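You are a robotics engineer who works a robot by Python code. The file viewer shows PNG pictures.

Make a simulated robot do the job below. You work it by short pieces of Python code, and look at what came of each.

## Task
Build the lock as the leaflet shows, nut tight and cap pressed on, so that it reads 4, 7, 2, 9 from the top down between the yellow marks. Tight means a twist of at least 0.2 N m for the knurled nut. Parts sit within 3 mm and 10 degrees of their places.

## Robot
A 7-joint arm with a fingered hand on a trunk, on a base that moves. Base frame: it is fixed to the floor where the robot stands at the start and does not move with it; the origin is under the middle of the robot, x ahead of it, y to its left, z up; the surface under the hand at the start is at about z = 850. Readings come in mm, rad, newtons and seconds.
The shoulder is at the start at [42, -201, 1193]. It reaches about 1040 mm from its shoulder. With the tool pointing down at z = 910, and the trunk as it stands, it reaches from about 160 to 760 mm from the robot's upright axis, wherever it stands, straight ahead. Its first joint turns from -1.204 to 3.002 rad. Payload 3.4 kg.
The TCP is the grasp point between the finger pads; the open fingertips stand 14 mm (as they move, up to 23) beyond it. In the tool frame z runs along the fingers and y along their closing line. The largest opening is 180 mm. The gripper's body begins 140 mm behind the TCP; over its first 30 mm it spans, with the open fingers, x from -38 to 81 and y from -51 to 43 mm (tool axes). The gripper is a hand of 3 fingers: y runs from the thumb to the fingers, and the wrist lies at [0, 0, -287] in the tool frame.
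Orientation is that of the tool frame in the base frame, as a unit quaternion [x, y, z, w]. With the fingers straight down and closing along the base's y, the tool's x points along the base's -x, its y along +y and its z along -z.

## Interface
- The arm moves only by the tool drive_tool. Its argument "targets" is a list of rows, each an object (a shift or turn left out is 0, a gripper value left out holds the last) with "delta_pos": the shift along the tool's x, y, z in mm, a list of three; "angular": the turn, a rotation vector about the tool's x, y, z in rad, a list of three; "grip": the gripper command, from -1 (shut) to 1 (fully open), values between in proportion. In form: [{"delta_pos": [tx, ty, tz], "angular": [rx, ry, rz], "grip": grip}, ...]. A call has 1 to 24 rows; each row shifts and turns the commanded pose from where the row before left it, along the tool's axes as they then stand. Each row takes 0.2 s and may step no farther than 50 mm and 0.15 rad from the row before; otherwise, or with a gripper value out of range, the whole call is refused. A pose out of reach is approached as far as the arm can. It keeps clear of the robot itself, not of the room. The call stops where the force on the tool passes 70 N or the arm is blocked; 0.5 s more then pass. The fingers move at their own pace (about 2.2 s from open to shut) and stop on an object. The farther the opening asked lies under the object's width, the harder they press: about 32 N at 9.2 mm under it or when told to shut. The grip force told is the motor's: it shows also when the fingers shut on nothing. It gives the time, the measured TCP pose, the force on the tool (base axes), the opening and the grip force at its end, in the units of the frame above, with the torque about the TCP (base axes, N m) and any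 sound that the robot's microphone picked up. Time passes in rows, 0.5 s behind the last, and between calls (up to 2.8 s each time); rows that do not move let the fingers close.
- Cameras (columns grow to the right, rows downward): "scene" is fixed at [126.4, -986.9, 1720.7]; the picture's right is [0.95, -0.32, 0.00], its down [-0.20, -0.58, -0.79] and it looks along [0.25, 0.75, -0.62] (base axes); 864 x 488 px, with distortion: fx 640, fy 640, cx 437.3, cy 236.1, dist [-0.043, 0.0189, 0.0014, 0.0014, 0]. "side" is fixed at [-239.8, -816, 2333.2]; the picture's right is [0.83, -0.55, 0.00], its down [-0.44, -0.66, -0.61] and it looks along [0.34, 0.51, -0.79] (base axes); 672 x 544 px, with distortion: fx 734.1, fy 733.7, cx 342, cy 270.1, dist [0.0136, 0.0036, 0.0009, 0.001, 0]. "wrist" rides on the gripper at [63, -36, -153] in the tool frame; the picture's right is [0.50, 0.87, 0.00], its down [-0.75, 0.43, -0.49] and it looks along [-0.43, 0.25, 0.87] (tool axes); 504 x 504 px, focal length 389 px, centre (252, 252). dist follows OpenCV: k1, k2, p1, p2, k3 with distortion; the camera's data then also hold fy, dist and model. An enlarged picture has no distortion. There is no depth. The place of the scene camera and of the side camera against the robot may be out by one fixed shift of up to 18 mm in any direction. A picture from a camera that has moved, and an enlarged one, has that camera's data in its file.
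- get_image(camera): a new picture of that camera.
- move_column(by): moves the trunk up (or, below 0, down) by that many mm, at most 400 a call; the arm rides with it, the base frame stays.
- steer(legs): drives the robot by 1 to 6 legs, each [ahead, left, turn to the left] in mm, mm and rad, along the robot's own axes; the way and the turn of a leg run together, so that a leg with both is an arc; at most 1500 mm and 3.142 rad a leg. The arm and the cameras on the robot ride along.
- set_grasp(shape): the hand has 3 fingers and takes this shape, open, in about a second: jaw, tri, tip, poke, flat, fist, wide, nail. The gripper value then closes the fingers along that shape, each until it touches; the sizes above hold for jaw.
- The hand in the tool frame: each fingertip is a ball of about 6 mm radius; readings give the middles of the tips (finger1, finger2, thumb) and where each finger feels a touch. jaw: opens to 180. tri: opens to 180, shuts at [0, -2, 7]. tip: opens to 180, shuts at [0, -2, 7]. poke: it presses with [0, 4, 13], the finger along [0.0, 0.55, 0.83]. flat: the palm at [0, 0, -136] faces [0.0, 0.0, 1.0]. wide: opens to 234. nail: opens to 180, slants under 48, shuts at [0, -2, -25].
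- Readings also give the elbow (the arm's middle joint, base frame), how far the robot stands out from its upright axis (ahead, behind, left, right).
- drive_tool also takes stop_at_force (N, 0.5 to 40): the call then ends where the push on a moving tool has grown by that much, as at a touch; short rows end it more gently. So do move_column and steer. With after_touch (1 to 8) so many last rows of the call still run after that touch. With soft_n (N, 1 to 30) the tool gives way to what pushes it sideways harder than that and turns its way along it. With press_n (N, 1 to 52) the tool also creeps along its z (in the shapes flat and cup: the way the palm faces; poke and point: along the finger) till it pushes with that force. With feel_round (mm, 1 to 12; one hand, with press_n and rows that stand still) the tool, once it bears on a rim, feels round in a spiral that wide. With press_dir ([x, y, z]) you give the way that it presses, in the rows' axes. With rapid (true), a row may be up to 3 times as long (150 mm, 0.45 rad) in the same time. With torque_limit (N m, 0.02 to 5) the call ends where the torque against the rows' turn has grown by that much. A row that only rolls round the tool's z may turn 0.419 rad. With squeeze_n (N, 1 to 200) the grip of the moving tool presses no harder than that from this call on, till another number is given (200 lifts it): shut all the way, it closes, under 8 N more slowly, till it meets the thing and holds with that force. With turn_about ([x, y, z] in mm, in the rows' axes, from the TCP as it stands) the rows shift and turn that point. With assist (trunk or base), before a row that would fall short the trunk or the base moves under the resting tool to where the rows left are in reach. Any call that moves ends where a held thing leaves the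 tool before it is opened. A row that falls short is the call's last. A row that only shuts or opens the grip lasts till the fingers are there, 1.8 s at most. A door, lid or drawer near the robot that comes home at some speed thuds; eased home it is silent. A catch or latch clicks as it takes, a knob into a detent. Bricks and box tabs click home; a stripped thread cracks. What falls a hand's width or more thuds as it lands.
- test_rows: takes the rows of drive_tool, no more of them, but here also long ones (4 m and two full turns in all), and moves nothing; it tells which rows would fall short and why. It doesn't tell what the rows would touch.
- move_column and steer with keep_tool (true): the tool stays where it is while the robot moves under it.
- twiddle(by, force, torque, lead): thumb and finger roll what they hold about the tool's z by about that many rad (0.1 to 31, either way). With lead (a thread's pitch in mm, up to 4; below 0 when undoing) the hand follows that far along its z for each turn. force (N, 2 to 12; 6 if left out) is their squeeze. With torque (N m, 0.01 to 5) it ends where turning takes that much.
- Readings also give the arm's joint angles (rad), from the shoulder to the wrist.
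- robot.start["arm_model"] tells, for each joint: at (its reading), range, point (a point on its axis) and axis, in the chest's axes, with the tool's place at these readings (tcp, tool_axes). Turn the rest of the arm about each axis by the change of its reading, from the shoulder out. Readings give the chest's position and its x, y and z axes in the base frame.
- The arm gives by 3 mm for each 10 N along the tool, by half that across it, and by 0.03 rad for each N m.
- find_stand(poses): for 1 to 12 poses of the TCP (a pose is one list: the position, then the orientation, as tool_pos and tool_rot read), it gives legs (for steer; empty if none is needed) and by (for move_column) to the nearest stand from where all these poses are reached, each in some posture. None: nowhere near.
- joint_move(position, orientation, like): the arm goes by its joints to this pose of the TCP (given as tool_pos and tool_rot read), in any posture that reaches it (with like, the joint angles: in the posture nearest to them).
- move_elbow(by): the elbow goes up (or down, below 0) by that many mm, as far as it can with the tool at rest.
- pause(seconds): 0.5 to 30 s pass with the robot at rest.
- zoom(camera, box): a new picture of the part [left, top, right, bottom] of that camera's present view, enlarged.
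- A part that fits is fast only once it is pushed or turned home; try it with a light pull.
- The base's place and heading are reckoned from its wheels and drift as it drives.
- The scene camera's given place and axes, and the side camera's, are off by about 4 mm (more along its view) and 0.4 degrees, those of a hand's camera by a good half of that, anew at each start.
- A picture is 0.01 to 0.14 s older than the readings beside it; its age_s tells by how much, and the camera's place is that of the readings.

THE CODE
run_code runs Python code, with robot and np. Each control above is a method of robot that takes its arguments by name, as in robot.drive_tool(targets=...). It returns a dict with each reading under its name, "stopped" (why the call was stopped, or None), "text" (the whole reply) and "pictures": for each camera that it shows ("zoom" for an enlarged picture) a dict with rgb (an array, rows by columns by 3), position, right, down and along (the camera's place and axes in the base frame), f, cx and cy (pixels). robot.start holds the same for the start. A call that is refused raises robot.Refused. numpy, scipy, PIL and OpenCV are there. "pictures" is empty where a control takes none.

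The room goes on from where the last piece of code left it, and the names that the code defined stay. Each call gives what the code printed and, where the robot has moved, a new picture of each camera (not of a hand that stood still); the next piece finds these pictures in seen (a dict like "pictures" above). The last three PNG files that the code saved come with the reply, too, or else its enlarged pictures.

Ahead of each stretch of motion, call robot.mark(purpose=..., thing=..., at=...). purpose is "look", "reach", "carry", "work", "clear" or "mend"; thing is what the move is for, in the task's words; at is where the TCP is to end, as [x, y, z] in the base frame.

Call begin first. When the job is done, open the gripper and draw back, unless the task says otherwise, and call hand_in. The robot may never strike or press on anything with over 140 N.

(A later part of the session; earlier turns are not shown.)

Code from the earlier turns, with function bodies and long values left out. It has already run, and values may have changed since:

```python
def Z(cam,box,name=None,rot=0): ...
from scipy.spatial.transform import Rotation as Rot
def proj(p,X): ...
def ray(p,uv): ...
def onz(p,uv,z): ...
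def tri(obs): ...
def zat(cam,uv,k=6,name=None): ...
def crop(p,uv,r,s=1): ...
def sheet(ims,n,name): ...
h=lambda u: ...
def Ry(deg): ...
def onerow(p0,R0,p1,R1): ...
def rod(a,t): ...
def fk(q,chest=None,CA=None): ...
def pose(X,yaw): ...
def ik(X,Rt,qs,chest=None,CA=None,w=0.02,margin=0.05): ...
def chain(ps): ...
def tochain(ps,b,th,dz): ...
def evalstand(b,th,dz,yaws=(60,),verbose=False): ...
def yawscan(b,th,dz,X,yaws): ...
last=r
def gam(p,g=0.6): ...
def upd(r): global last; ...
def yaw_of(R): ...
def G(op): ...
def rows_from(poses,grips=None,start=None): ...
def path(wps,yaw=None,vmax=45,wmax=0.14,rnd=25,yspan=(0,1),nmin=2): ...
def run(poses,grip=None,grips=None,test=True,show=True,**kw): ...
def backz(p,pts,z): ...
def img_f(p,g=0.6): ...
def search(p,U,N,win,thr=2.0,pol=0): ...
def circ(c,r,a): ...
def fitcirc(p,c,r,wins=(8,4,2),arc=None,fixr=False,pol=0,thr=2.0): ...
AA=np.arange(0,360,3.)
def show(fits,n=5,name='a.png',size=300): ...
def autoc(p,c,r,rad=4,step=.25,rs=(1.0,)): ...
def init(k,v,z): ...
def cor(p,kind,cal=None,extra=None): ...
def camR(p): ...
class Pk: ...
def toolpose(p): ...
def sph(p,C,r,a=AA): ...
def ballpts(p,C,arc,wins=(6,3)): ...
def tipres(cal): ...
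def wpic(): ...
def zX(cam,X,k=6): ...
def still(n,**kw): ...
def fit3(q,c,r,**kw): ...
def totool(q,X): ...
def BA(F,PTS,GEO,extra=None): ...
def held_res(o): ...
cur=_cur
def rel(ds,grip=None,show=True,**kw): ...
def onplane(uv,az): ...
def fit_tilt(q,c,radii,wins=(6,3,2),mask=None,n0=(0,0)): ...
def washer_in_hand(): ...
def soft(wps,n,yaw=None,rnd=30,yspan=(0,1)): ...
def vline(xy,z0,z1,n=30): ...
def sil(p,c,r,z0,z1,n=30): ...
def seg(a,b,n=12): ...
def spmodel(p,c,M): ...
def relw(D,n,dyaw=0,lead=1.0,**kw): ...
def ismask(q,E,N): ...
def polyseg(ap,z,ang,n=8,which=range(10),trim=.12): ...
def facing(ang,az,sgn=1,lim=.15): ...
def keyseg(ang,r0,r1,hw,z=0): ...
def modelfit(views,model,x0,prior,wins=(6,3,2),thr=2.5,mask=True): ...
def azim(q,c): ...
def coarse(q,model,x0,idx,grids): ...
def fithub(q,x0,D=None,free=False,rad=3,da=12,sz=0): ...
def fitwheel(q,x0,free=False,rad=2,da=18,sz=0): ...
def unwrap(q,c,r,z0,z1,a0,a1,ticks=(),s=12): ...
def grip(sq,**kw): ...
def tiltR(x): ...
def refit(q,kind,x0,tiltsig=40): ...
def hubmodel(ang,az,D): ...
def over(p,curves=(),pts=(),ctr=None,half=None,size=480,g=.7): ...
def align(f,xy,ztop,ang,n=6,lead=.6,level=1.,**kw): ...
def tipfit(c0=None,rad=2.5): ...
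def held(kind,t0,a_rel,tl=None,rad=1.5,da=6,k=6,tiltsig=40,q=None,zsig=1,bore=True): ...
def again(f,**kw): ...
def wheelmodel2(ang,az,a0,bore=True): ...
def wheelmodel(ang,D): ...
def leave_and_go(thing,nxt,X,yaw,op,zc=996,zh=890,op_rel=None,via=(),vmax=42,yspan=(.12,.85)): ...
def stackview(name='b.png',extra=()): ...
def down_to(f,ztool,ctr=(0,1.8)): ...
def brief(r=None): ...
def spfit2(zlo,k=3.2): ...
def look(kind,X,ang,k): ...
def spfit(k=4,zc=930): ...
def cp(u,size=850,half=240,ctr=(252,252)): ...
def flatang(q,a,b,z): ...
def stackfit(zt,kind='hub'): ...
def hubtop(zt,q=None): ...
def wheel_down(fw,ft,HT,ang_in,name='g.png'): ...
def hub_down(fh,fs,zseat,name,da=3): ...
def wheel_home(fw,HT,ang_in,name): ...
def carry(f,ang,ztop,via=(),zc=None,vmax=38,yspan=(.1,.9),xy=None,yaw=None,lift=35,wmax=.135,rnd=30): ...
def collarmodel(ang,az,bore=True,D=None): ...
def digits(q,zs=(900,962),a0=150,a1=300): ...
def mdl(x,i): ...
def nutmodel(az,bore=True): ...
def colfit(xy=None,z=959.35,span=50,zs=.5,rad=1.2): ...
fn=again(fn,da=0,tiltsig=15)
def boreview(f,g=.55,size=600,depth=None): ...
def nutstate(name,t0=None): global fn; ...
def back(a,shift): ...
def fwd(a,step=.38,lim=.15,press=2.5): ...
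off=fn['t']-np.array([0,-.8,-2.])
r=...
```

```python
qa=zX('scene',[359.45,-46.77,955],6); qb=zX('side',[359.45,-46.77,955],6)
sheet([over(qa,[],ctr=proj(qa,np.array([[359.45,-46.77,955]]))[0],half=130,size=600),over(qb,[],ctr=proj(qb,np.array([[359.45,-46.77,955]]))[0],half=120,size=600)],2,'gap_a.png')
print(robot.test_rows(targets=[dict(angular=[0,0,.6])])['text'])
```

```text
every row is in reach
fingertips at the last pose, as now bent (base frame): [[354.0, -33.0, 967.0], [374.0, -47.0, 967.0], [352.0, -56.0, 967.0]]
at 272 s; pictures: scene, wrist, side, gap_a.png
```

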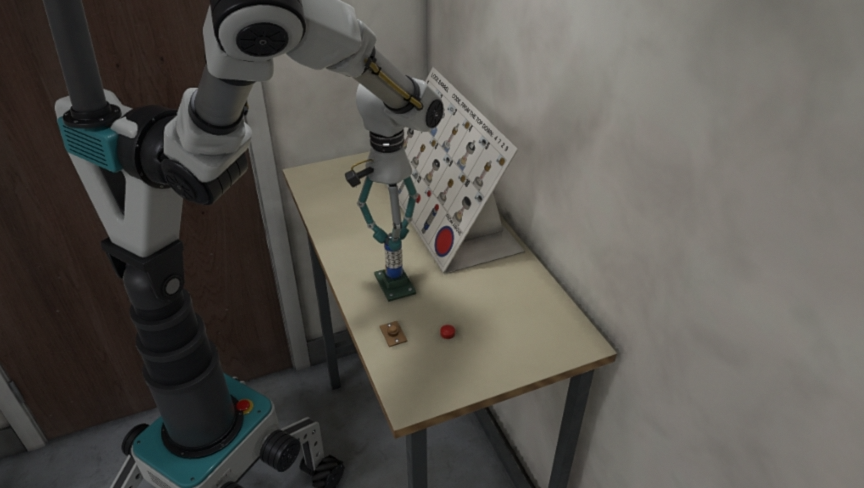

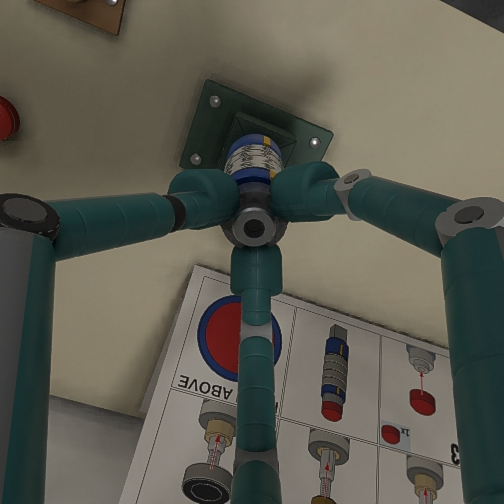

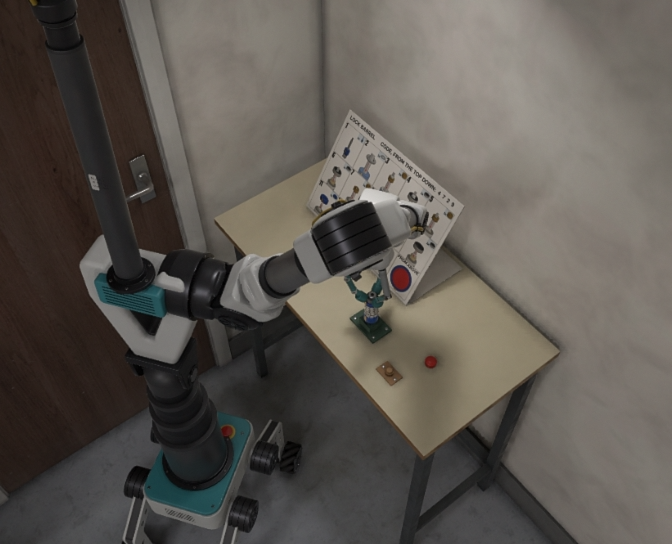

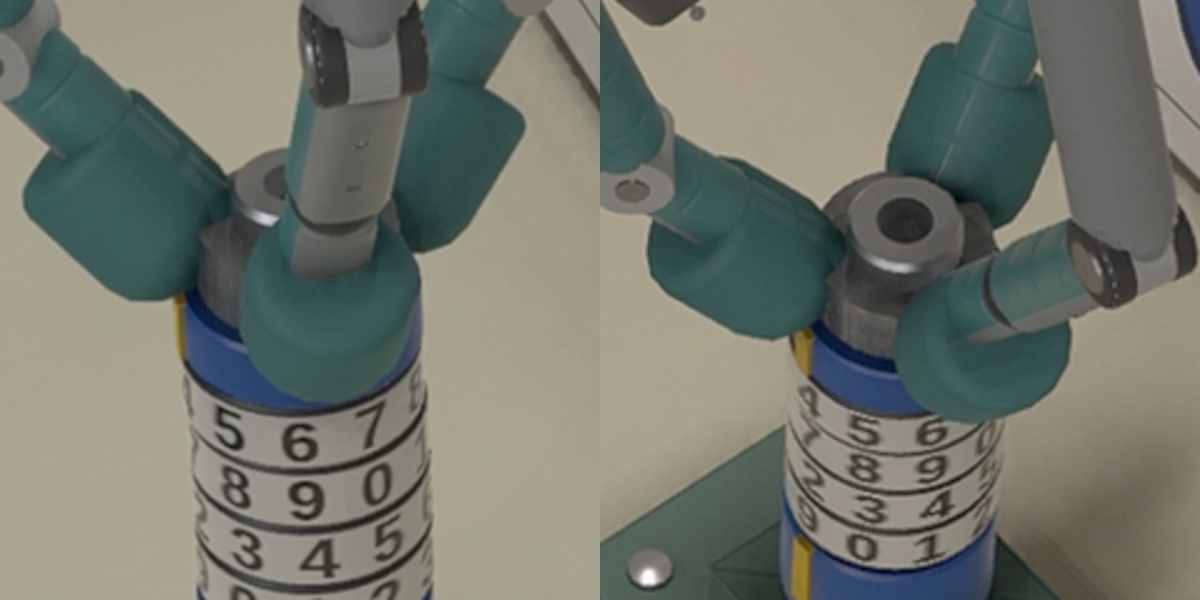

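```python
r=upd(robot.drive_tool(targets=[dict(angular=[0,0,.09])]*6+still(2),torque_limit=.3)); print(r['text'])
```

```text
time: 274.1
tool_pos: [360.0, -45.7, 971.5]
tool_rot: [0.305, 0.952, -0.001, 0.005]
wrist_force: [-0.3, -0.6, 4.2]
mean force: [-0.94, -0.66, 2.93]
torque: [0.0, 0.02, -0.01]
opening: 23.8
grasp_force: 24.0
shape: tip
fingertips: [[12.1, 6.4, 5.5], [-11.3, 8.0, 4.2], [-0.4, -12.8, 4.8]]
touch: [[11.9, 6.6, 6.0], [-12.4, 8.0, 5.9], [-0.5, -12.7, 4.7]]
joint angles: [0.387, 2.463, -0.724, 2.307, -0.998, 0.897, 2.957]
elbow: [167.7, -266.2, 1469.8]
joints allow a turn about the tool's z of: [0.175, -6.283]
trunk travel left (down, up): [-297.0, 246.0]
robot x, y, heading: [-112.2, 99.5, 0.7]
stands out: [319.0, 285.0, 263.0, 555.0]
chest position: [-88.8, 109.1, 1190.1]
chest axes: [[0.761, 0.6443, -0.0756], [-0.6458, 0.7634, 0.0052], [0.0611, 0.0448, 0.9971]]
at 274 s; pictures: scene, wrist, side
```

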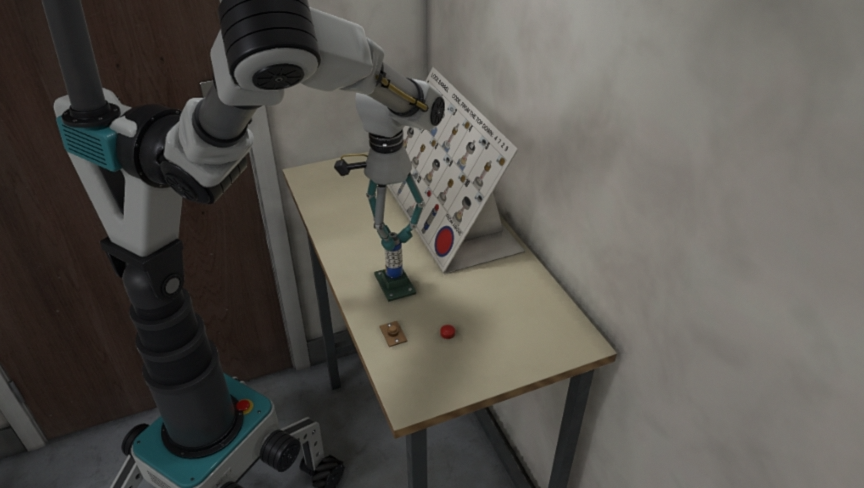

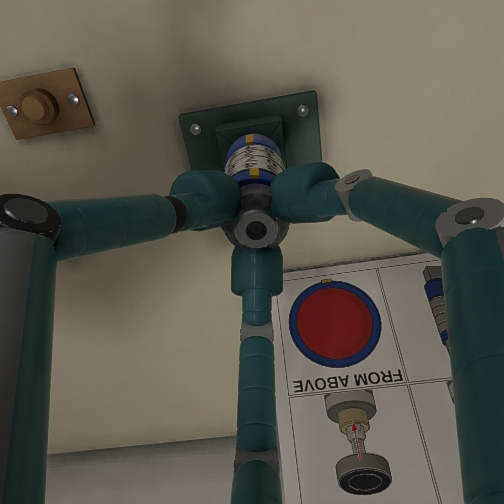

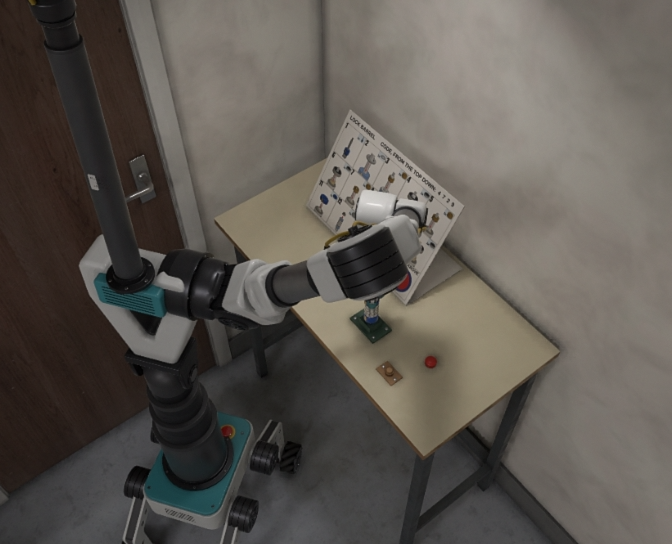

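```python
upd(robot.drive_tool(targets=still(1,grip=G(38))))
r=back(5.6,[0,0,-2.8])
nutstate('bore_j.png',t0=[0,-.5,-1.8])
cf=colfit(fn['x'],span=60); print('nut-collar',fn['x'][:3]-cf['x'])
off=fn['t']-np.array([0,-.8,-2.]); print(off)
```

```text
t 278.9 pos [359.9  -45.38 975.06] yaw -74.47 zax [10. -8.] F [0.3, -0.4, -0.5] T [-0.04, 0.01, -0.03] op 38.2 gf 0.1 stop None elbow [214.5, -369.4, 1268.7] {}
nut at [359.37 -44.8  977.22] ang -74.5 tilt mrad [ 4.75 -0.22] in tool [ 0.3  -0.55 -1.91] rel 0.0 (327, 345)
depth peaks [(np.float64(4.05), np.float64(32.0)), (np.float64(3.1), np.float64(10.9)), (np.float64(9.5), np.float64(1.3)), (np.float64(8.85), np.float64(1.3))]
collar [359.38 -45.15 960.01] [0.08 0.09 0.38] (96, 118)
nut-collar [-0.02  0.35 17.21]
[0.3  0.25 0.09]
at 279 s; pictures: scene, wrist, side, bore_j.png
```

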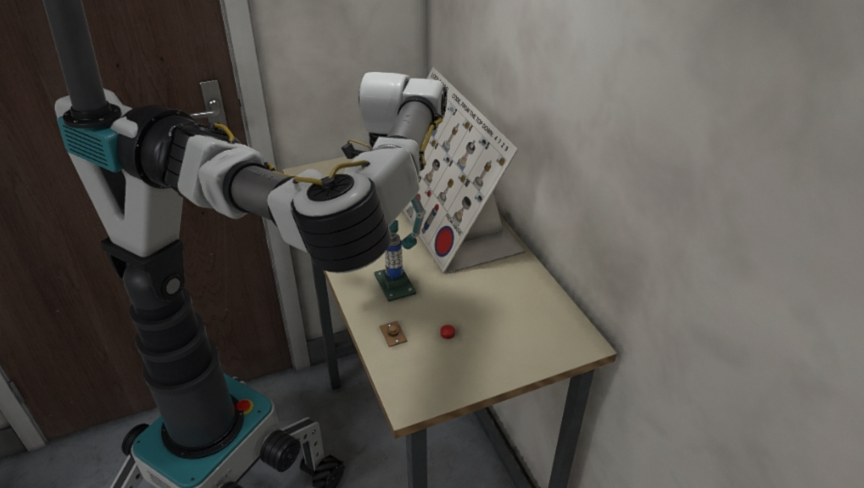

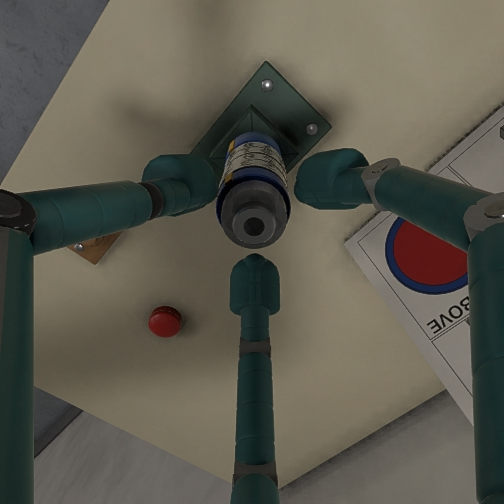

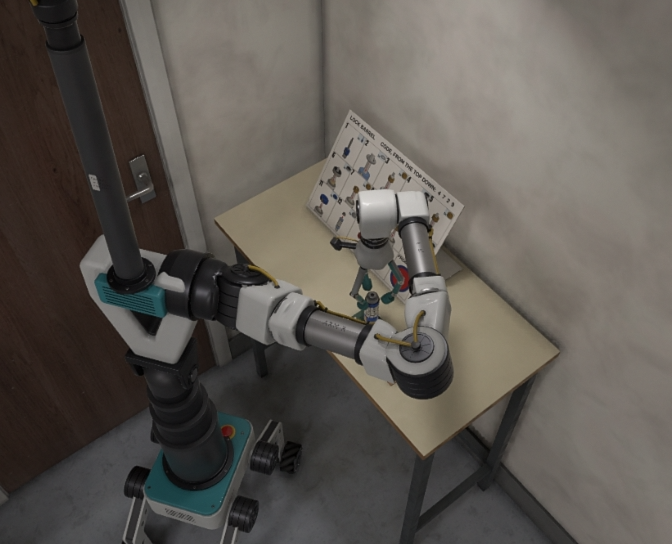

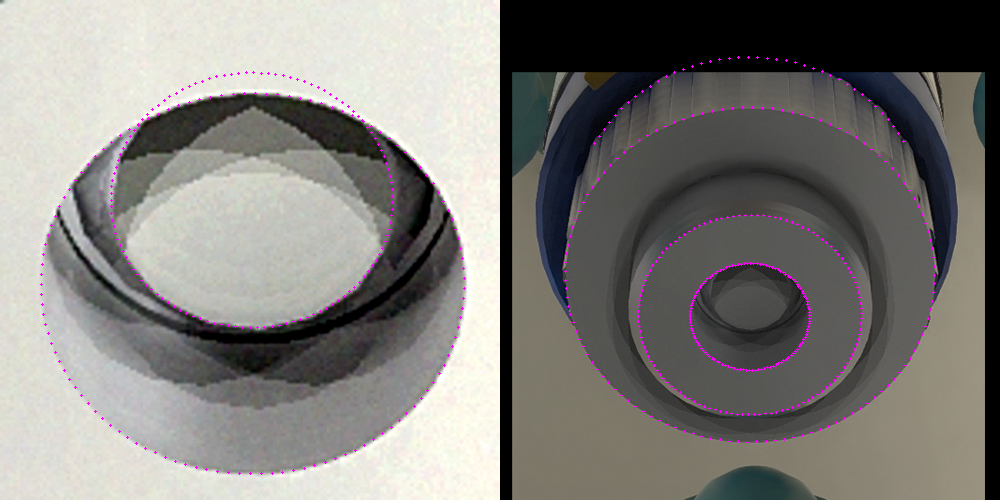

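```python
grip(22); r=fwd(5.4,step=.24,lim=.3,press=1.5)
print(last['text'])
nutstate('bore_k.png',t0=[0,-.5,-2.8])
```

```text
t 280.2 pos [359.61 -45.57 974.61] yaw -74.50 zax [ 9. -8.] F [0.6, -0.9, 0.1] T [0.0, -0.02, 0.03] op 24.9 gf 15.6 stop None elbow [214.7, -367.2, 1273.1] {'mean force': [-0.15, -0.13, 0.18], 'touch': [[13.0, 7.6, 6.8], [-11.8, 9.1, 7.5], [0.5, -13.9, 6.8]]}
t 286.0 pos [358.7  -52.12 977.01] yaw -23.75 zax [  6. -18.] F [-0.8, -12.5, 0.8] T [-0.03, -0.01, 0.19] op 1.4 gf 22.1 stop None elbow [159.4, -247.6, 1484.2] {}
time: 286.0
tool_pos: [359.5, -51.8, 977.9]
tool_rot: [0.206, 0.979, -0.008, 0.006]
wrist_force: [-0.8, -12.5, 0.8]
torque: [-0.03, -0.01, 0.19]
opening: 1.4
grasp_force: 22.1
shape: tip
fingertips: [[6.3, -13.9, 3.1], [22.1, -2.9, -1.0], [-0.2, -9.0, 6.5]]
joint angles: [0.356, 2.527, -0.728, 2.313, -0.939, 0.867, 2.695]
elbow: [159.4, -247.6, 1484.2]
joints allow a turn about the tool's z of: [0.349, -5.934]
trunk travel left (down, up): [-297.0, 246.0]
robot x, y, heading: [-112.3, 99.5, 0.7]
stands out: [311.0, 285.0, 263.0, 546.0]
chest position: [-87.9, 106.3, 1189.6]
chest axes: [[0.7609, 0.6444, -0.0754], [-0.6458, 0.7635, 0.0078], [0.0626, 0.0427, 0.9971]]
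nut at [355.43 -52.68 978.9 ] ang -23.7 tilt mrad [-0.08  0.14] in tool [ 2.13 -1.26 -2.79] rel 0.0 (2, 4)
depth peaks [(np.float64(3.05), np.float64(2.2)), (np.float64(4.8), np.float64(1.1)), (np.float64(6.35), np.float64(1.1)), (np.float64(6.55), np.float64(1.1))]
at 286 s; pictures: scene, wrist, side, bore_k.png
```

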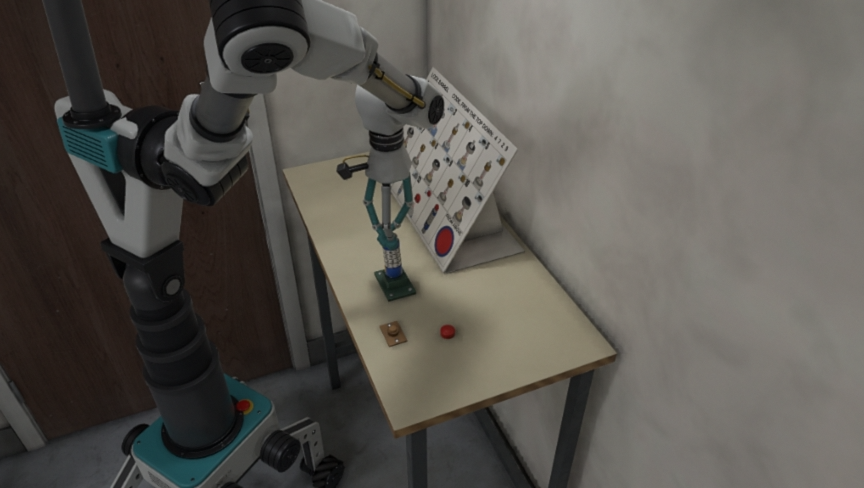

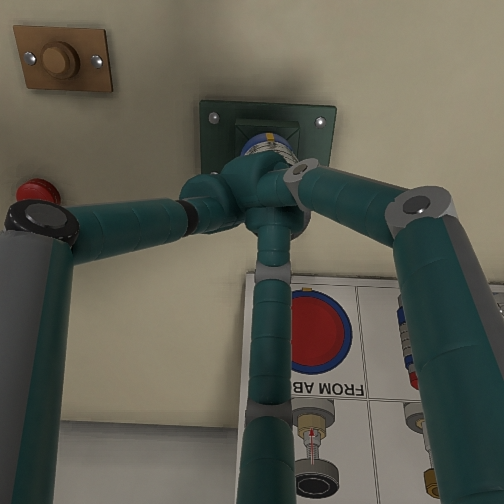

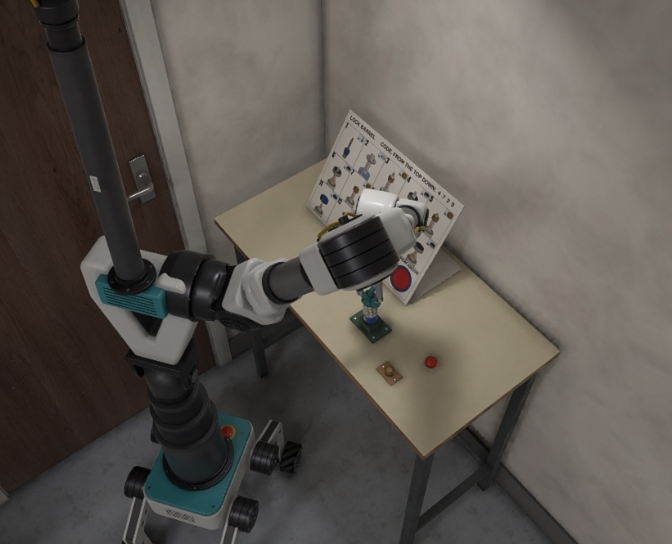

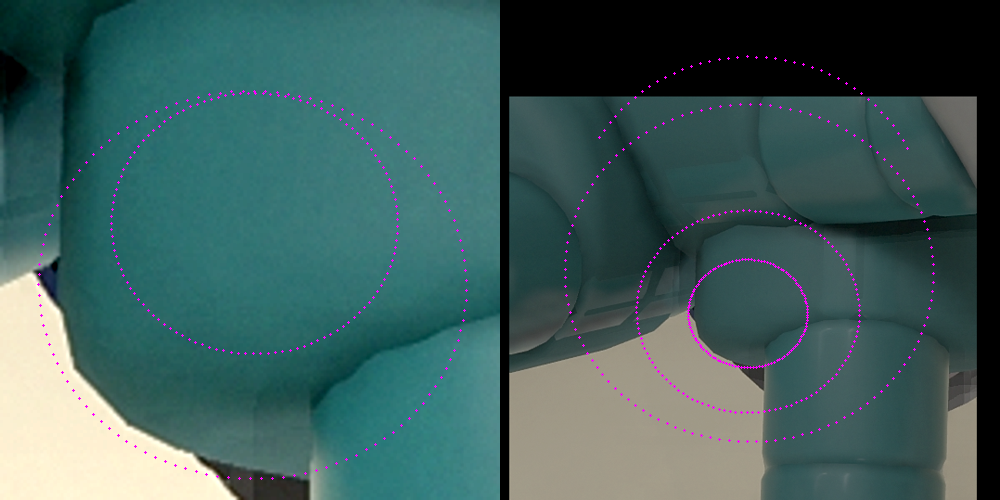

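```python
qa=zX('scene',[359.45,-46.77,945],6); qb=zX('side',[359.45,-46.77,945],6)
C_=np.array([[359.45,-46.77,940]])
sheet([over(qa,[circ([359.45,-46.77,959.4],17,AA[::2]),circ([359.45,-46.77,903],17,AA[::2])],ctr=proj(qa,C_)[0],half=200,size=660),over(qb,[circ([359.45,-46.77,959.4],17,AA[::2]),circ([359.45,-46.77,903],17,AA[::2])],ctr=proj(qb,C_)[0],half=170,size=660)],2,'slip_a.png')
```

```text
at 286 s; pictures: slip_a.png
```

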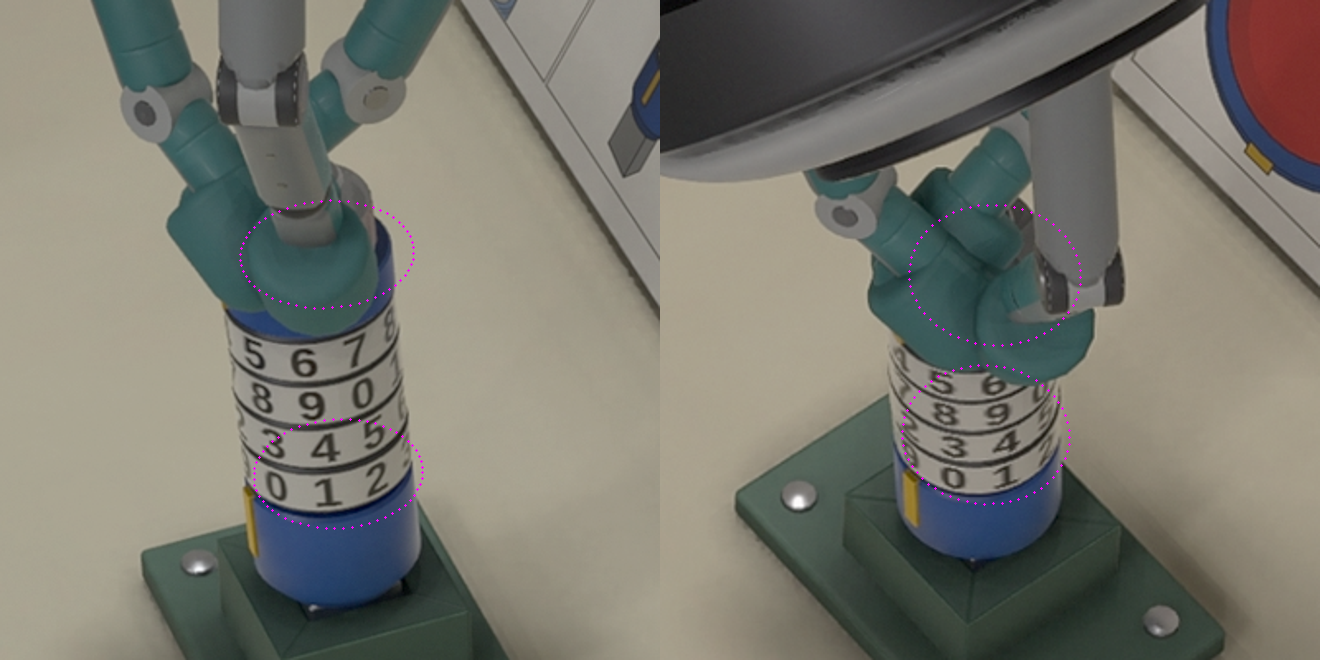

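```python
p,R=cur(); d=np.array([np.cos(np.radians(256)),np.sin(np.radians(256)),0])
robot.mark(purpose="mend",thing="knurled nut",at=[float(v) for v in p+d*20+[0,0,2]])
st=[2,3.5,4.5,5,5,4]
r=rel([tuple(R.inv().apply(d*s+[0,0,.08*s])) for s in st])
print(r['text'])
def stackpic(name):
    global qa,qb
    qa=zX('scene',[359.45,-46.77,945],6); qb=zX('side',[359.45,-46.77,945],6)
    C_=np.array([[359.45,-46.77,935]]); cs=[circ([359.45,-46.77,958.5],17,AA[::2]),circ([359.45,-46.77,903],17,AA[::2])]
    sheet([over(qa,cs,ctr=proj(qa,C_)[0],half=200,size=660),over(qb,cs,ctr=proj(qb,C_)[0],half=170,size=660)],2,name)
stackpic('slip_b.png')
```

```text
t 287.5 pos [355.11 -58.22 977.49] yaw -23.87 zax [  6. -12.] F [-0.5, 0.5, -1.0] T [-0.02, -0.01, 0.02] op 0.5 gf 22.3 stop stopped in row 6: the held thing left the tool; the commanded pose is now the measured one elbow [155.2, -285.2, 1461.1] {'text': "time: 287.5\ntool_pos: [355.6, -58.0, 977.7]\ntool_rot: [0.207, 0.978, -0.005, 0.005]\nwrist_force: [-0.5, 0.5, -1.0]\ntorque: [-0.02, -0.01, 0.02]\nopening: 0.5\ngrasp_force: 22.3\nshape: tip\nfingertips: [[6.0, -11.6, 3.0], [21.5, -1.1, -1.5], [0.1, -7.2, 6.0]]\njoint angles: [0.466, 2.454, -0.761, 2.311, -1.025, 0.958, 2.745]\nelbow: [155.2, -285.2, 1461.1]\njoints allow a turn about the tool's z of: [0.349, -5.934]\ntrunk travel left (down, up): [-296.0, 246.0]\nrobot x, y, heading: [-112.2, 99.5, 0.7]\nstands out: [307.0, 285.0, 263.0, 559.0]\nchest position: [-87.4, 110.3, 1190.6]\nchest axes: [[0.7609, 0.6443, -0.0768], [-0.6458, 0.7634, 0.0052], [0.062, 0.0457, 0.997]]\nstopped in row 6: the held thing left the tool; the commanded pose is now the measured one", 'time': 287.5, 'tool_pos': [355.6, -58.0, 977.7], 'tool_rot': [0.207, 0.978, -0.005, 0.005], 'wrist_force':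 [-0.5, 0.5, -1.0], 'torque': [-0.02, -0.01, 0.02], 'opening': 0.5, 'grasp_force': 22.3, 'shape': 'tip', 'fingertips': [[6.0, -11.6, 3.0], [21.5, -1.1, -1.5], [0.1, -7.2, 6.0]], 'joint angles': [0.466, 2.454, -0.761, 2.311, -1.025, 0.958, 2.745], 'elbow': [155.2, -285.2, 1461.1], 'trunk travel left (down, up)': [-296.0, 246.0], 'robot x, y, heading': [-112.2, 99.5, 0.7], 'stands out': [307.0, 285.0, 263.0, 559.0], 'chest position': [-87.4, 110.3, 1190.6], 'chest axes': [[0.7609, 0.6443, -0.0768], [-0.6458, 0.7634, 0.0052], [0.062, 0.0457, 0.997]]}
time: 287.5
tool_pos: [355.6, -58.0, 977.7]
tool_rot: [0.207, 0.978, -0.005, 0.005]
wrist_force: [-0.5, 0.5, -1.0]
torque: [-0.02, -0.01, 0.02]
opening: 0.5
grasp_force: 22.3
shape: tip
fingertips: [[6.0, -11.6, 3.0], [21.5, -1.1, -1.5], [0.1, -7.2, 6.0]]
joint angles: [0.466, 2.454, -0.761, 2.311, -1.025, 0.958, 2.745]
elbow: [155.2, -285.2, 1461.1]
joints allow a turn about the tool's z of: [0.349, -5.934]
trunk travel left (down, up): [-296.0, 246.0]
robot x, y, heading: [-112.2, 99.5, 0.7]
stands out: [307.0, 285.0, 263.0, 559.0]
chest position: [-87.4, 110.3, 1190.6]
chest axes: [[0.7609, 0.6443, -0.0768], [-0.6458, 0.7634, 0.0052], [0.062, 0.0457, 0.997]]
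stopped in row 6: the held thing left the tool; the commanded pose is now the measured one
at 288 s; pictures: scene, wrist, side, slip_b.png
```

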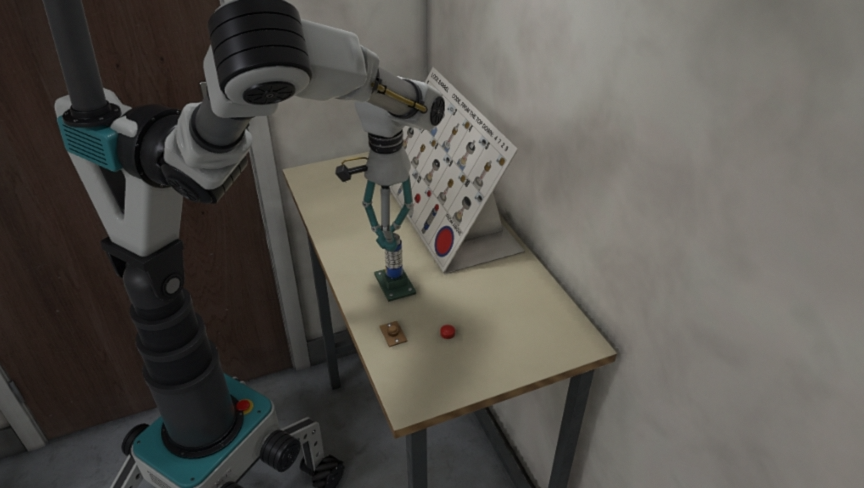

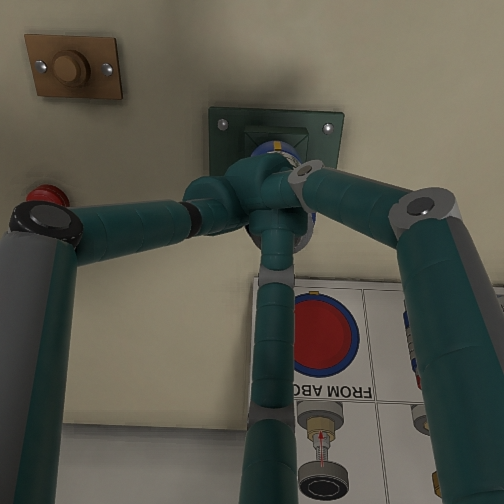

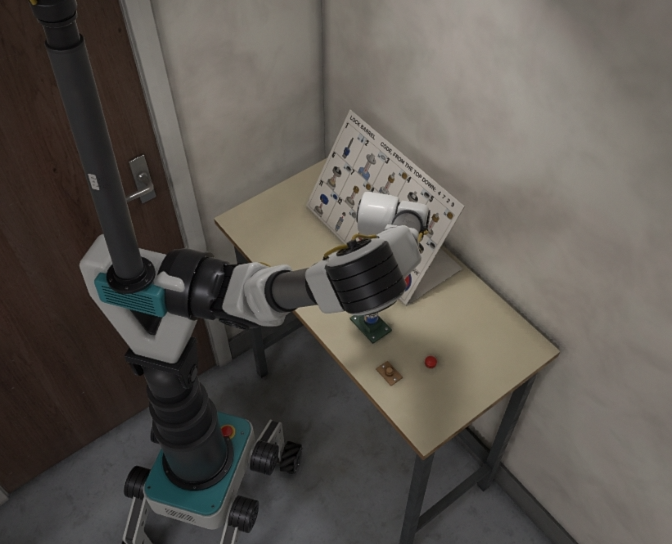

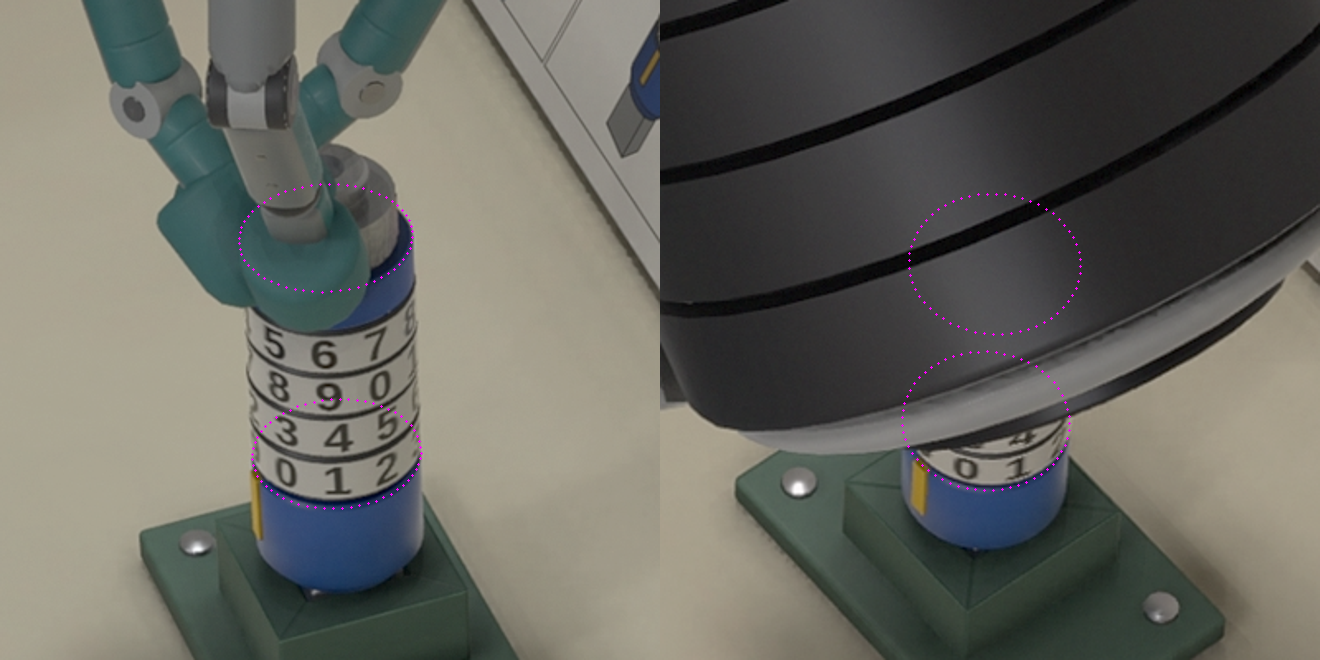

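```python
p,R=cur()
robot.mark(purpose="mend",thing="knurled nut",at=[359.5,-46.5,1002])
r=run(path([[p[0]-.5,p[1]-1.5,p[2]+18],[358,-53,1004]],vmax=12,rnd=6),stop_at_force=6)
r=upd(robot.drive_tool(targets=still(1,grip=G(40)))); brief(); print(last['fingertips'])
tp,Rt=toolpose(wpic())
nutstate('bore_l.png',t0=(np.array([359.2,-47.2,976.3])-tp)@Rt)
stackpic('slip_c.png')
```

```text
t 289.3 pos [ 357.98  -54.75 1004.21] yaw -23.90 zax [0. 0.] F [0.1, 0.3, 0.5] T [0.03, 0.03, 0.0] op 0.5 gf 22.1 stop None elbow [143.6, -297.7, 1447.7] {'text': "time: 289.3\ntool_pos: [358.8, -54.4, 1004.5]\ntool_rot: [0.207, 0.978, 0.0, 0.001]\nwrist_force: [0.1, 0.3, 0.5]\ntorque: [0.03, 0.03, 0.0]\nopening: 0.5\ngrasp_force: 22.1\nshape: tip\nfingertips: [[6.0, -11.6, 3.0], [21.5, -1.1, -1.5], [0.1, -7.2, 6.0]]\njoint angles: [0.538, 2.429, -0.721, 2.278, -0.995, 1.07, 2.744]\nelbow: [143.6, -297.7, 1447.7]\njoints allow a turn about the tool's z of: [0.349, -5.934]\ntrunk travel left (down, up): [-296.0, 246.0]\nrobot x, y, heading: [-112.2, 99.5, 0.7]\nstands out: [308.0, 285.0, 263.0, 564.0]\nchest position: [-88.7, 108.5, 1190.4]\nchest axes: [[0.761, 0.6443, -0.0756], [-0.6458, 0.7635, 0.0054], [0.0612, 0.0447, 0.9971]]", 'time': 289.3, 'tool_pos': [358.8, -54.4, 1004.5], 'tool_rot': [0.207, 0.978, 0.0, 0.001], 'wrist_force': [0.1, 0.3, 0.5], 'torque': [0.03, 0.03, 0.0], 'opening': 0.5, 'grasp_force': 22.1, 'shape': 'tip', 'fingertips': [[6.0, -11.6, 3.0], [21.5, -1.1, -1.5], [0.1, -7.2, 6.0]], 'joint angles': [0.538, 2.429, -0.721, 2.278, -0.995, 1.07, 2.744], 'elbow': [143.6, -297.7, 1447.7], 'trunk travel left (down, up)': [-296.0, 246.0], 'robot x, y, heading': [-112.2, 99.5, 0.7], 'stands out': [308.0, 285.0, 263.0, 564.0], 'chest position': [-88.7, 108.5, 1190.4], 'chest axes':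 [[0.761, 0.6443, -0.0756], [-0.6458, 0.7635, 0.0054], [0.0612, 0.0447, 0.9971]]}
t 290.2 pos [ 358.27  -54.03 1003.48] yaw -23.89 zax [1. 0.] F [-0.3, 0.3, 0.3] T [-0.01, 0.04, -0.02] op 41.8 gf 0.1 stop None elbow [143.6, -297.7, 1447.7] {'text': "time: 290.2\ntool_pos: [358.9, -53.0, 1003.3]\ntool_rot: [0.207, 0.978, 0.0, 0.001]\nwrist_force: [-0.3, 0.3, 0.3]\nmean force: [0.11, 0.09, 0.11]\ntorque: [-0.01, 0.04, -0.02]\nopening: 41.8\ngrasp_force: 0.1\nshape: tip\nfingertips: [[22.9, 12.6, 6.4], [-23.6, 13.9, 7.4], [-0.1, -26.1, 6.9]]\njoint angles: [0.538, 2.429, -0.721, 2.276, -0.995, 1.07, 2.742]\nelbow: [143.6, -297.7, 1447.7]\njoints allow a turn about the tool's z of: [0.349, -5.934]\ntrunk travel left (down, up): [-296.0, 246.0]\nrobot x, y, heading: [-112.2, 99.6, 0.7]\nstands out: [325.0, 285.0, 263.0, 564.0]\nchest position: [-88.8, 108.6, 1190.4]\nchest axes: [[0.761, 0.6443, -0.0756], [-0.6459, 0.7634, 0.0054], [0.0612, 0.0447, 0.9971]]", 'time': 290.2, 'tool_pos': [358.9, -53.0, 1003.3], 'tool_rot': [0.207, 0.978, 0.0, 0.001], 'wrist_force': [-0.3, 0.3, 0.3], 'mean force': [0.11, 0.09, 0.11], 'torque': [-0.01, 0.04, -0.02], 'opening': 41.8, 'grasp_force': 0.1, 'shape': 'tip', 'fingertips': [[22.9, 12.6, 6.4], [-23.6, 13.9, 7.4], [-0.1, -26.1, 6.9]], 'joint angles': [0.538, 2.429, -0.721, 2.276, -0.995, 1.07, 2.742], 'elbow': [143.6, -297.7, 1447.7], 'trunk travel left (down, up)': [-296.0, 246.0], 'robot x, y, heading': [-112.2, 99.6, 0.7], 'stands out': [325.0, 285.0, 263.0, 564.0], 'chest position': [-88.8, 108.6, 1190.4], 'chest axes': [[0.761, 0.6443, -0.0756], [-0.6459, 0.7634, 0.0054], [0.0612, 0.0447, 0.9971]]}
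[[22.9, 12.6, 6.4], [-23.6, 13.9, 7.4], [-0.1, -26.1, 6.9]]
nut at [358.08 -47.33 976.45] ang -23.9 tilt mrad [0.78 7.49] in tool [ 2.7   7.25 27.21] rel 0.0 (322, 346)
depth peaks [(np.float64(4.05), np.float64(39.3)), (np.float64(6.8), np.float64(1.2)), (np.float64(9.9), np.float64(1.1)), (np.float64(8.7), np.float64(1.0))]
at 290 s; pictures: scene, wrist, side, bore_l.png, slip_c.png
```

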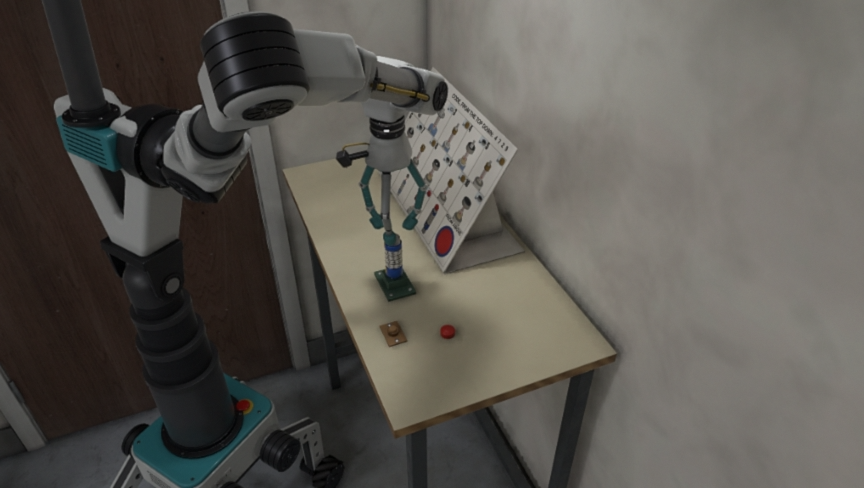

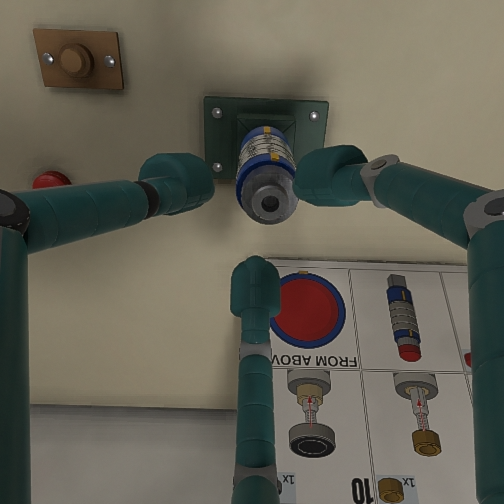

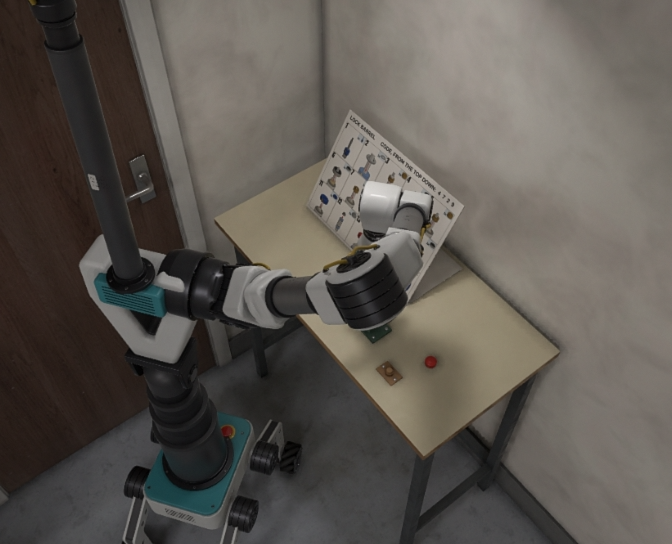

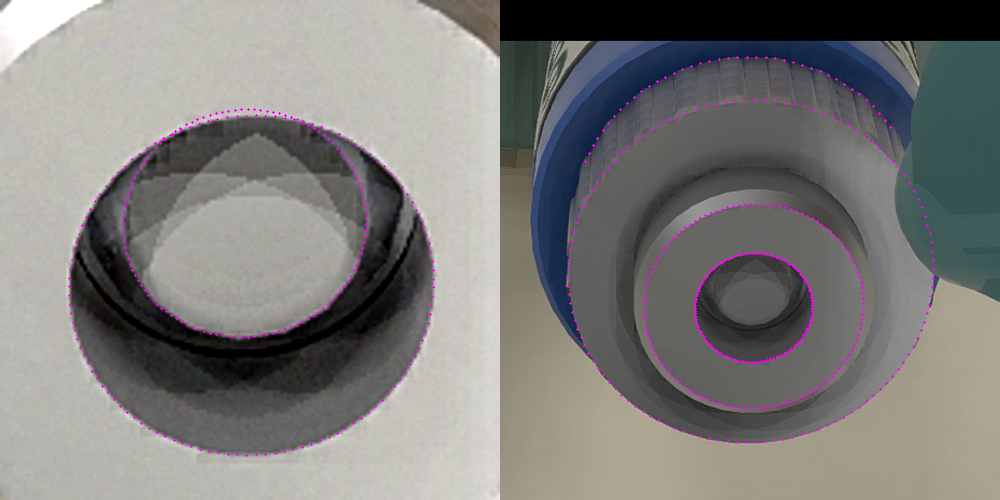

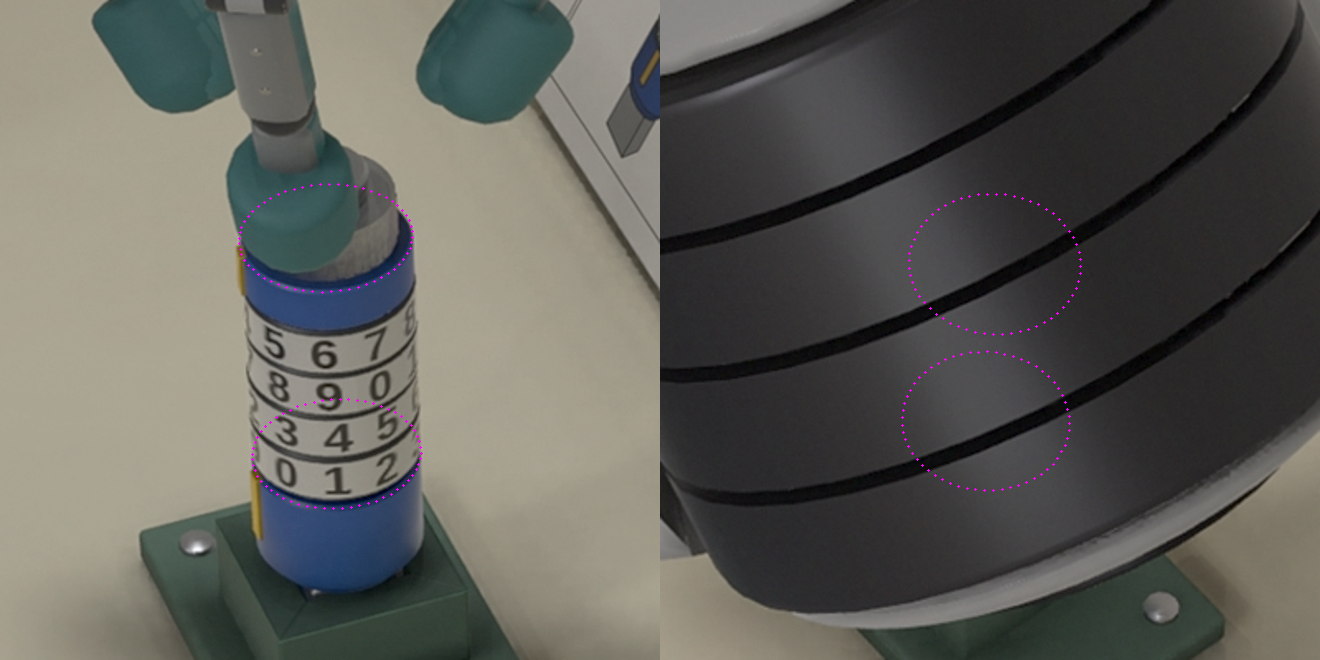

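```python
import re
_b=brief
def brief():
    p,R=cur(); l=last
    print('t',l.get('time'),'pos',p,'yaw %.1f'%yaw_of(R),'F',l.get('wrist_force'),'T',l.get('torque'),'op',l.get('opening'),'gf',l.get('grasp_force'),'tips',l.get('fingertips'),'touch',l.get('touch'),'stop',l.get('stopped'),[x for x in l['text'].split('\n') if re.search('sound|click|thud|crack|mean',x)])
tp,Rt=toolpose(fn['p']); R0=Rot.from_matrix(Rt); y0=yaw_of(R0); y1=140
ctr=fn['x'][:3]-R0.apply([0,-1.0,0])     # true axis: the wrist camera reads 1 mm toward the thumb
tg=ctr+[0,0,-3.8]; print(tp,tg)
robot.mark(purpose="reach",thing="knurled nut",at=[float(v) for v in tg])
u=np.array([.06,.18,.32,.46,.6,.74,.86,.95,1.]); poses=[]
for a in u:
    b=min(1,a*2.2); poses.append((np.r_[tp[:2]+(tg-tp)[:2]*b,tp[2]+(tg[2]-tp[2])*a**1.3],Ry(y0+(y1-y0)*a)))
rows=rows_from(poses,start=(tp,R0)); print(robot.test_rows(targets=rows)['text'][:60])
r=upd(robot.drive_tool(targets=rows,rapid=True)); brief()
nutstate('bore_m.png',t0=[0,-.8,-3.8])
```

```text
[ 357.63  -55.06 1003.66] [358.48 -46.41 972.65]
every row is in reach
fingertips at the last pose, as now be
t 292.6 pos [359.37 -44.54 971.81] yaw 140.0 F [1.1, 0.0, 0.5] T [0.01, -0.02, -0.01] op 42.1 gf 0.1 tips [[22.9, 12.8, 6.7], [-23.2, 13.3, 6.3], [-0.3, -27.2, 6.7]] touch None stop None []
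nut at [360.72 -46.04 975.21] ang 139.9 tilt mrad [-3.52 -3.73] in tool [ 2.24  0.65 -4.1 ] rel 0.0 (292, 316)
depth peaks [(np.float64(4.25), np.float64(15.8)), (np.float64(3.55), np.float64(10.0)), (np.float64(9.2), np.float64(1.2)), (np.float64(7.55), np.float64(0.6))]
at 293 s; pictures: scene, wrist, side, bore_m.png
```

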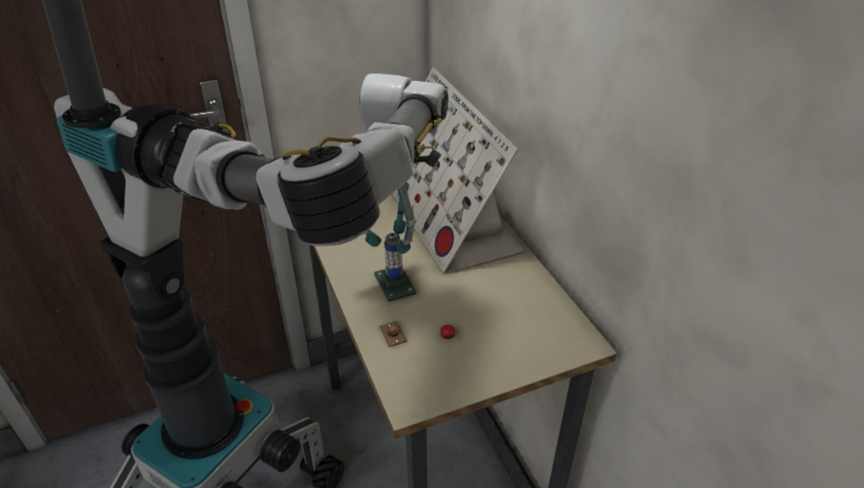

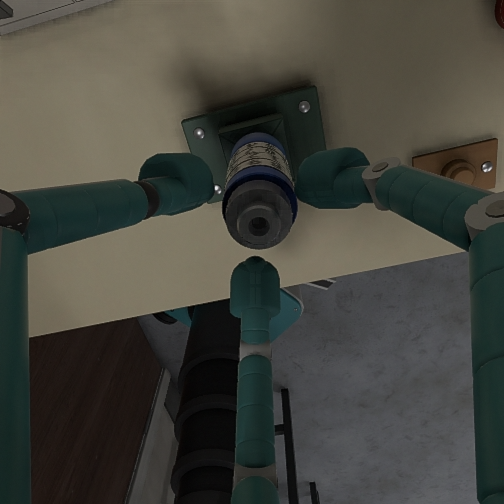

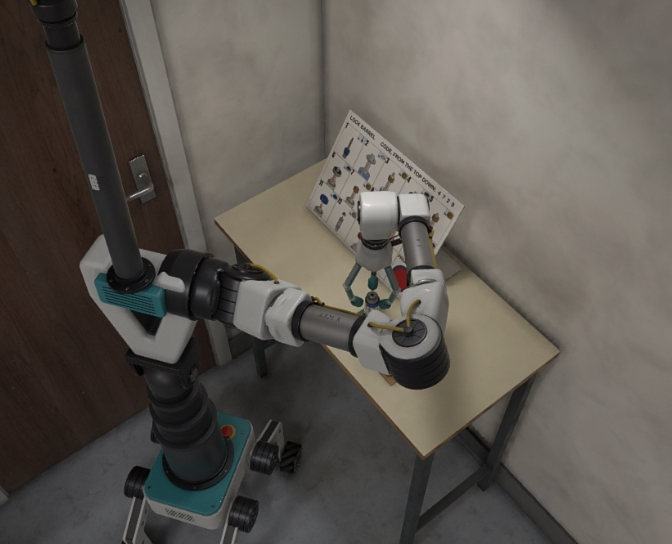

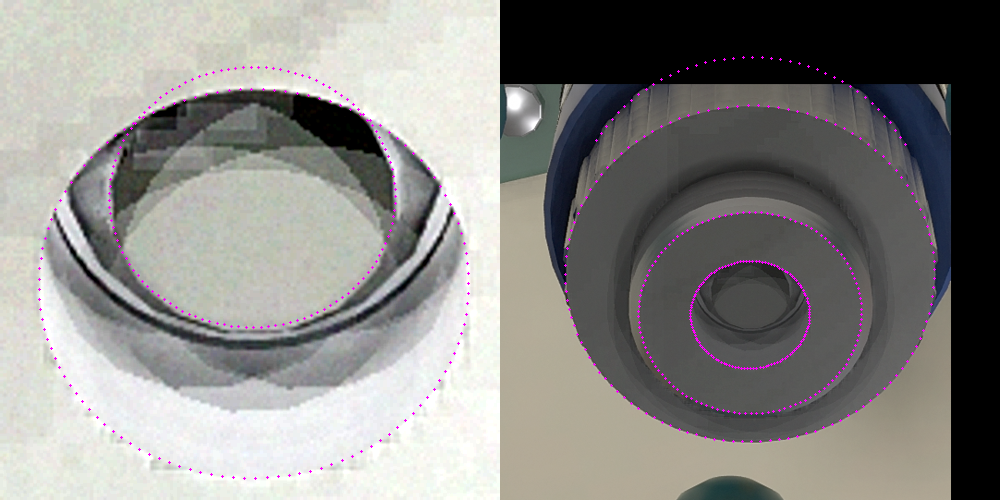

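```python
rel([(1.1,.6,-.1),(1.0,.6,0)],grip=G(35))
nutstate('bore_n.png',t0=[0.1,-.5,-4])
if np.abs(fn['t'][:2]-[0.1,-.5]).max()<1.1:
    grip(15); nutstate('bore_o.png',t0=[0.1,-.5,-4])
qa=zX('scene',[359.45,-46.77,955],6); qb=zX('side',[359.45,-46.77,955],6)
sheet([over(qa,[],ctr=proj(qa,np.array([[359.45,-46.77,958]]))[0],half=130,size=600),over(qb,[],ctr=proj(qb,np.array([[359.45,-46.77,958]]))[0],half=120,size=600)],2,'gap_b.png')
```

```text
t 293.5 pos [359.65 -47.96 972.1 ] yaw 139.9 F [-0.5, 0.1, -0.3] T [0.0, 0.01, 0.01] op 34.7 gf 0.1 tips [[20.9, 12.1, 6.3], [-20.8, 11.3, 6.7], [0.3, -23.7, 7.8]] touch None stop None []
nut at [359.55 -47.43 975.58] ang 139.9 tilt mrad [-3.78 -4.9 ] in tool [-0.27 -0.57 -3.79] rel 0.0 (288, 319)
depth peaks [(np.float64(4.25), np.float64(13.6)), (np.float64(9.2), np.float64(1.0)), (np.float64(8.95), np.float64(0.9)), (np.float64(8.8), np.float64(0.9))]
t 294.8 pos [361.07 -47.32 974.52] yaw 139.8 F [0.2, -0.6, 4.4] T [-0.05, 0.01, -0.02] op 17.4 gf 11.2 tips [[12.7, 8.4, 7.8], [-17.1, 8.9, 8.4], [0.6, -16.5, 8.3]] touch None stop None ['mean force: [0.25, 0.02, 2.59]']
nut at [360.64 -47.29 976.18] ang 139.8 tilt mrad [ -0.26 -11.6 ] in tool [-0.74  0.35 -2.24] rel 0.0 (199, 222)
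depth peaks [(np.float64(3.9), np.float64(17.9)), (np.float64(3.1), np.float64(8.3)), (np.float64(9.5), np.float64(1.4)), (np.float64(8.6), np.float64(1.0))]
at 295 s; pictures: scene, wrist, side, bore_n.png, bore_o.png, gap_b.png
```

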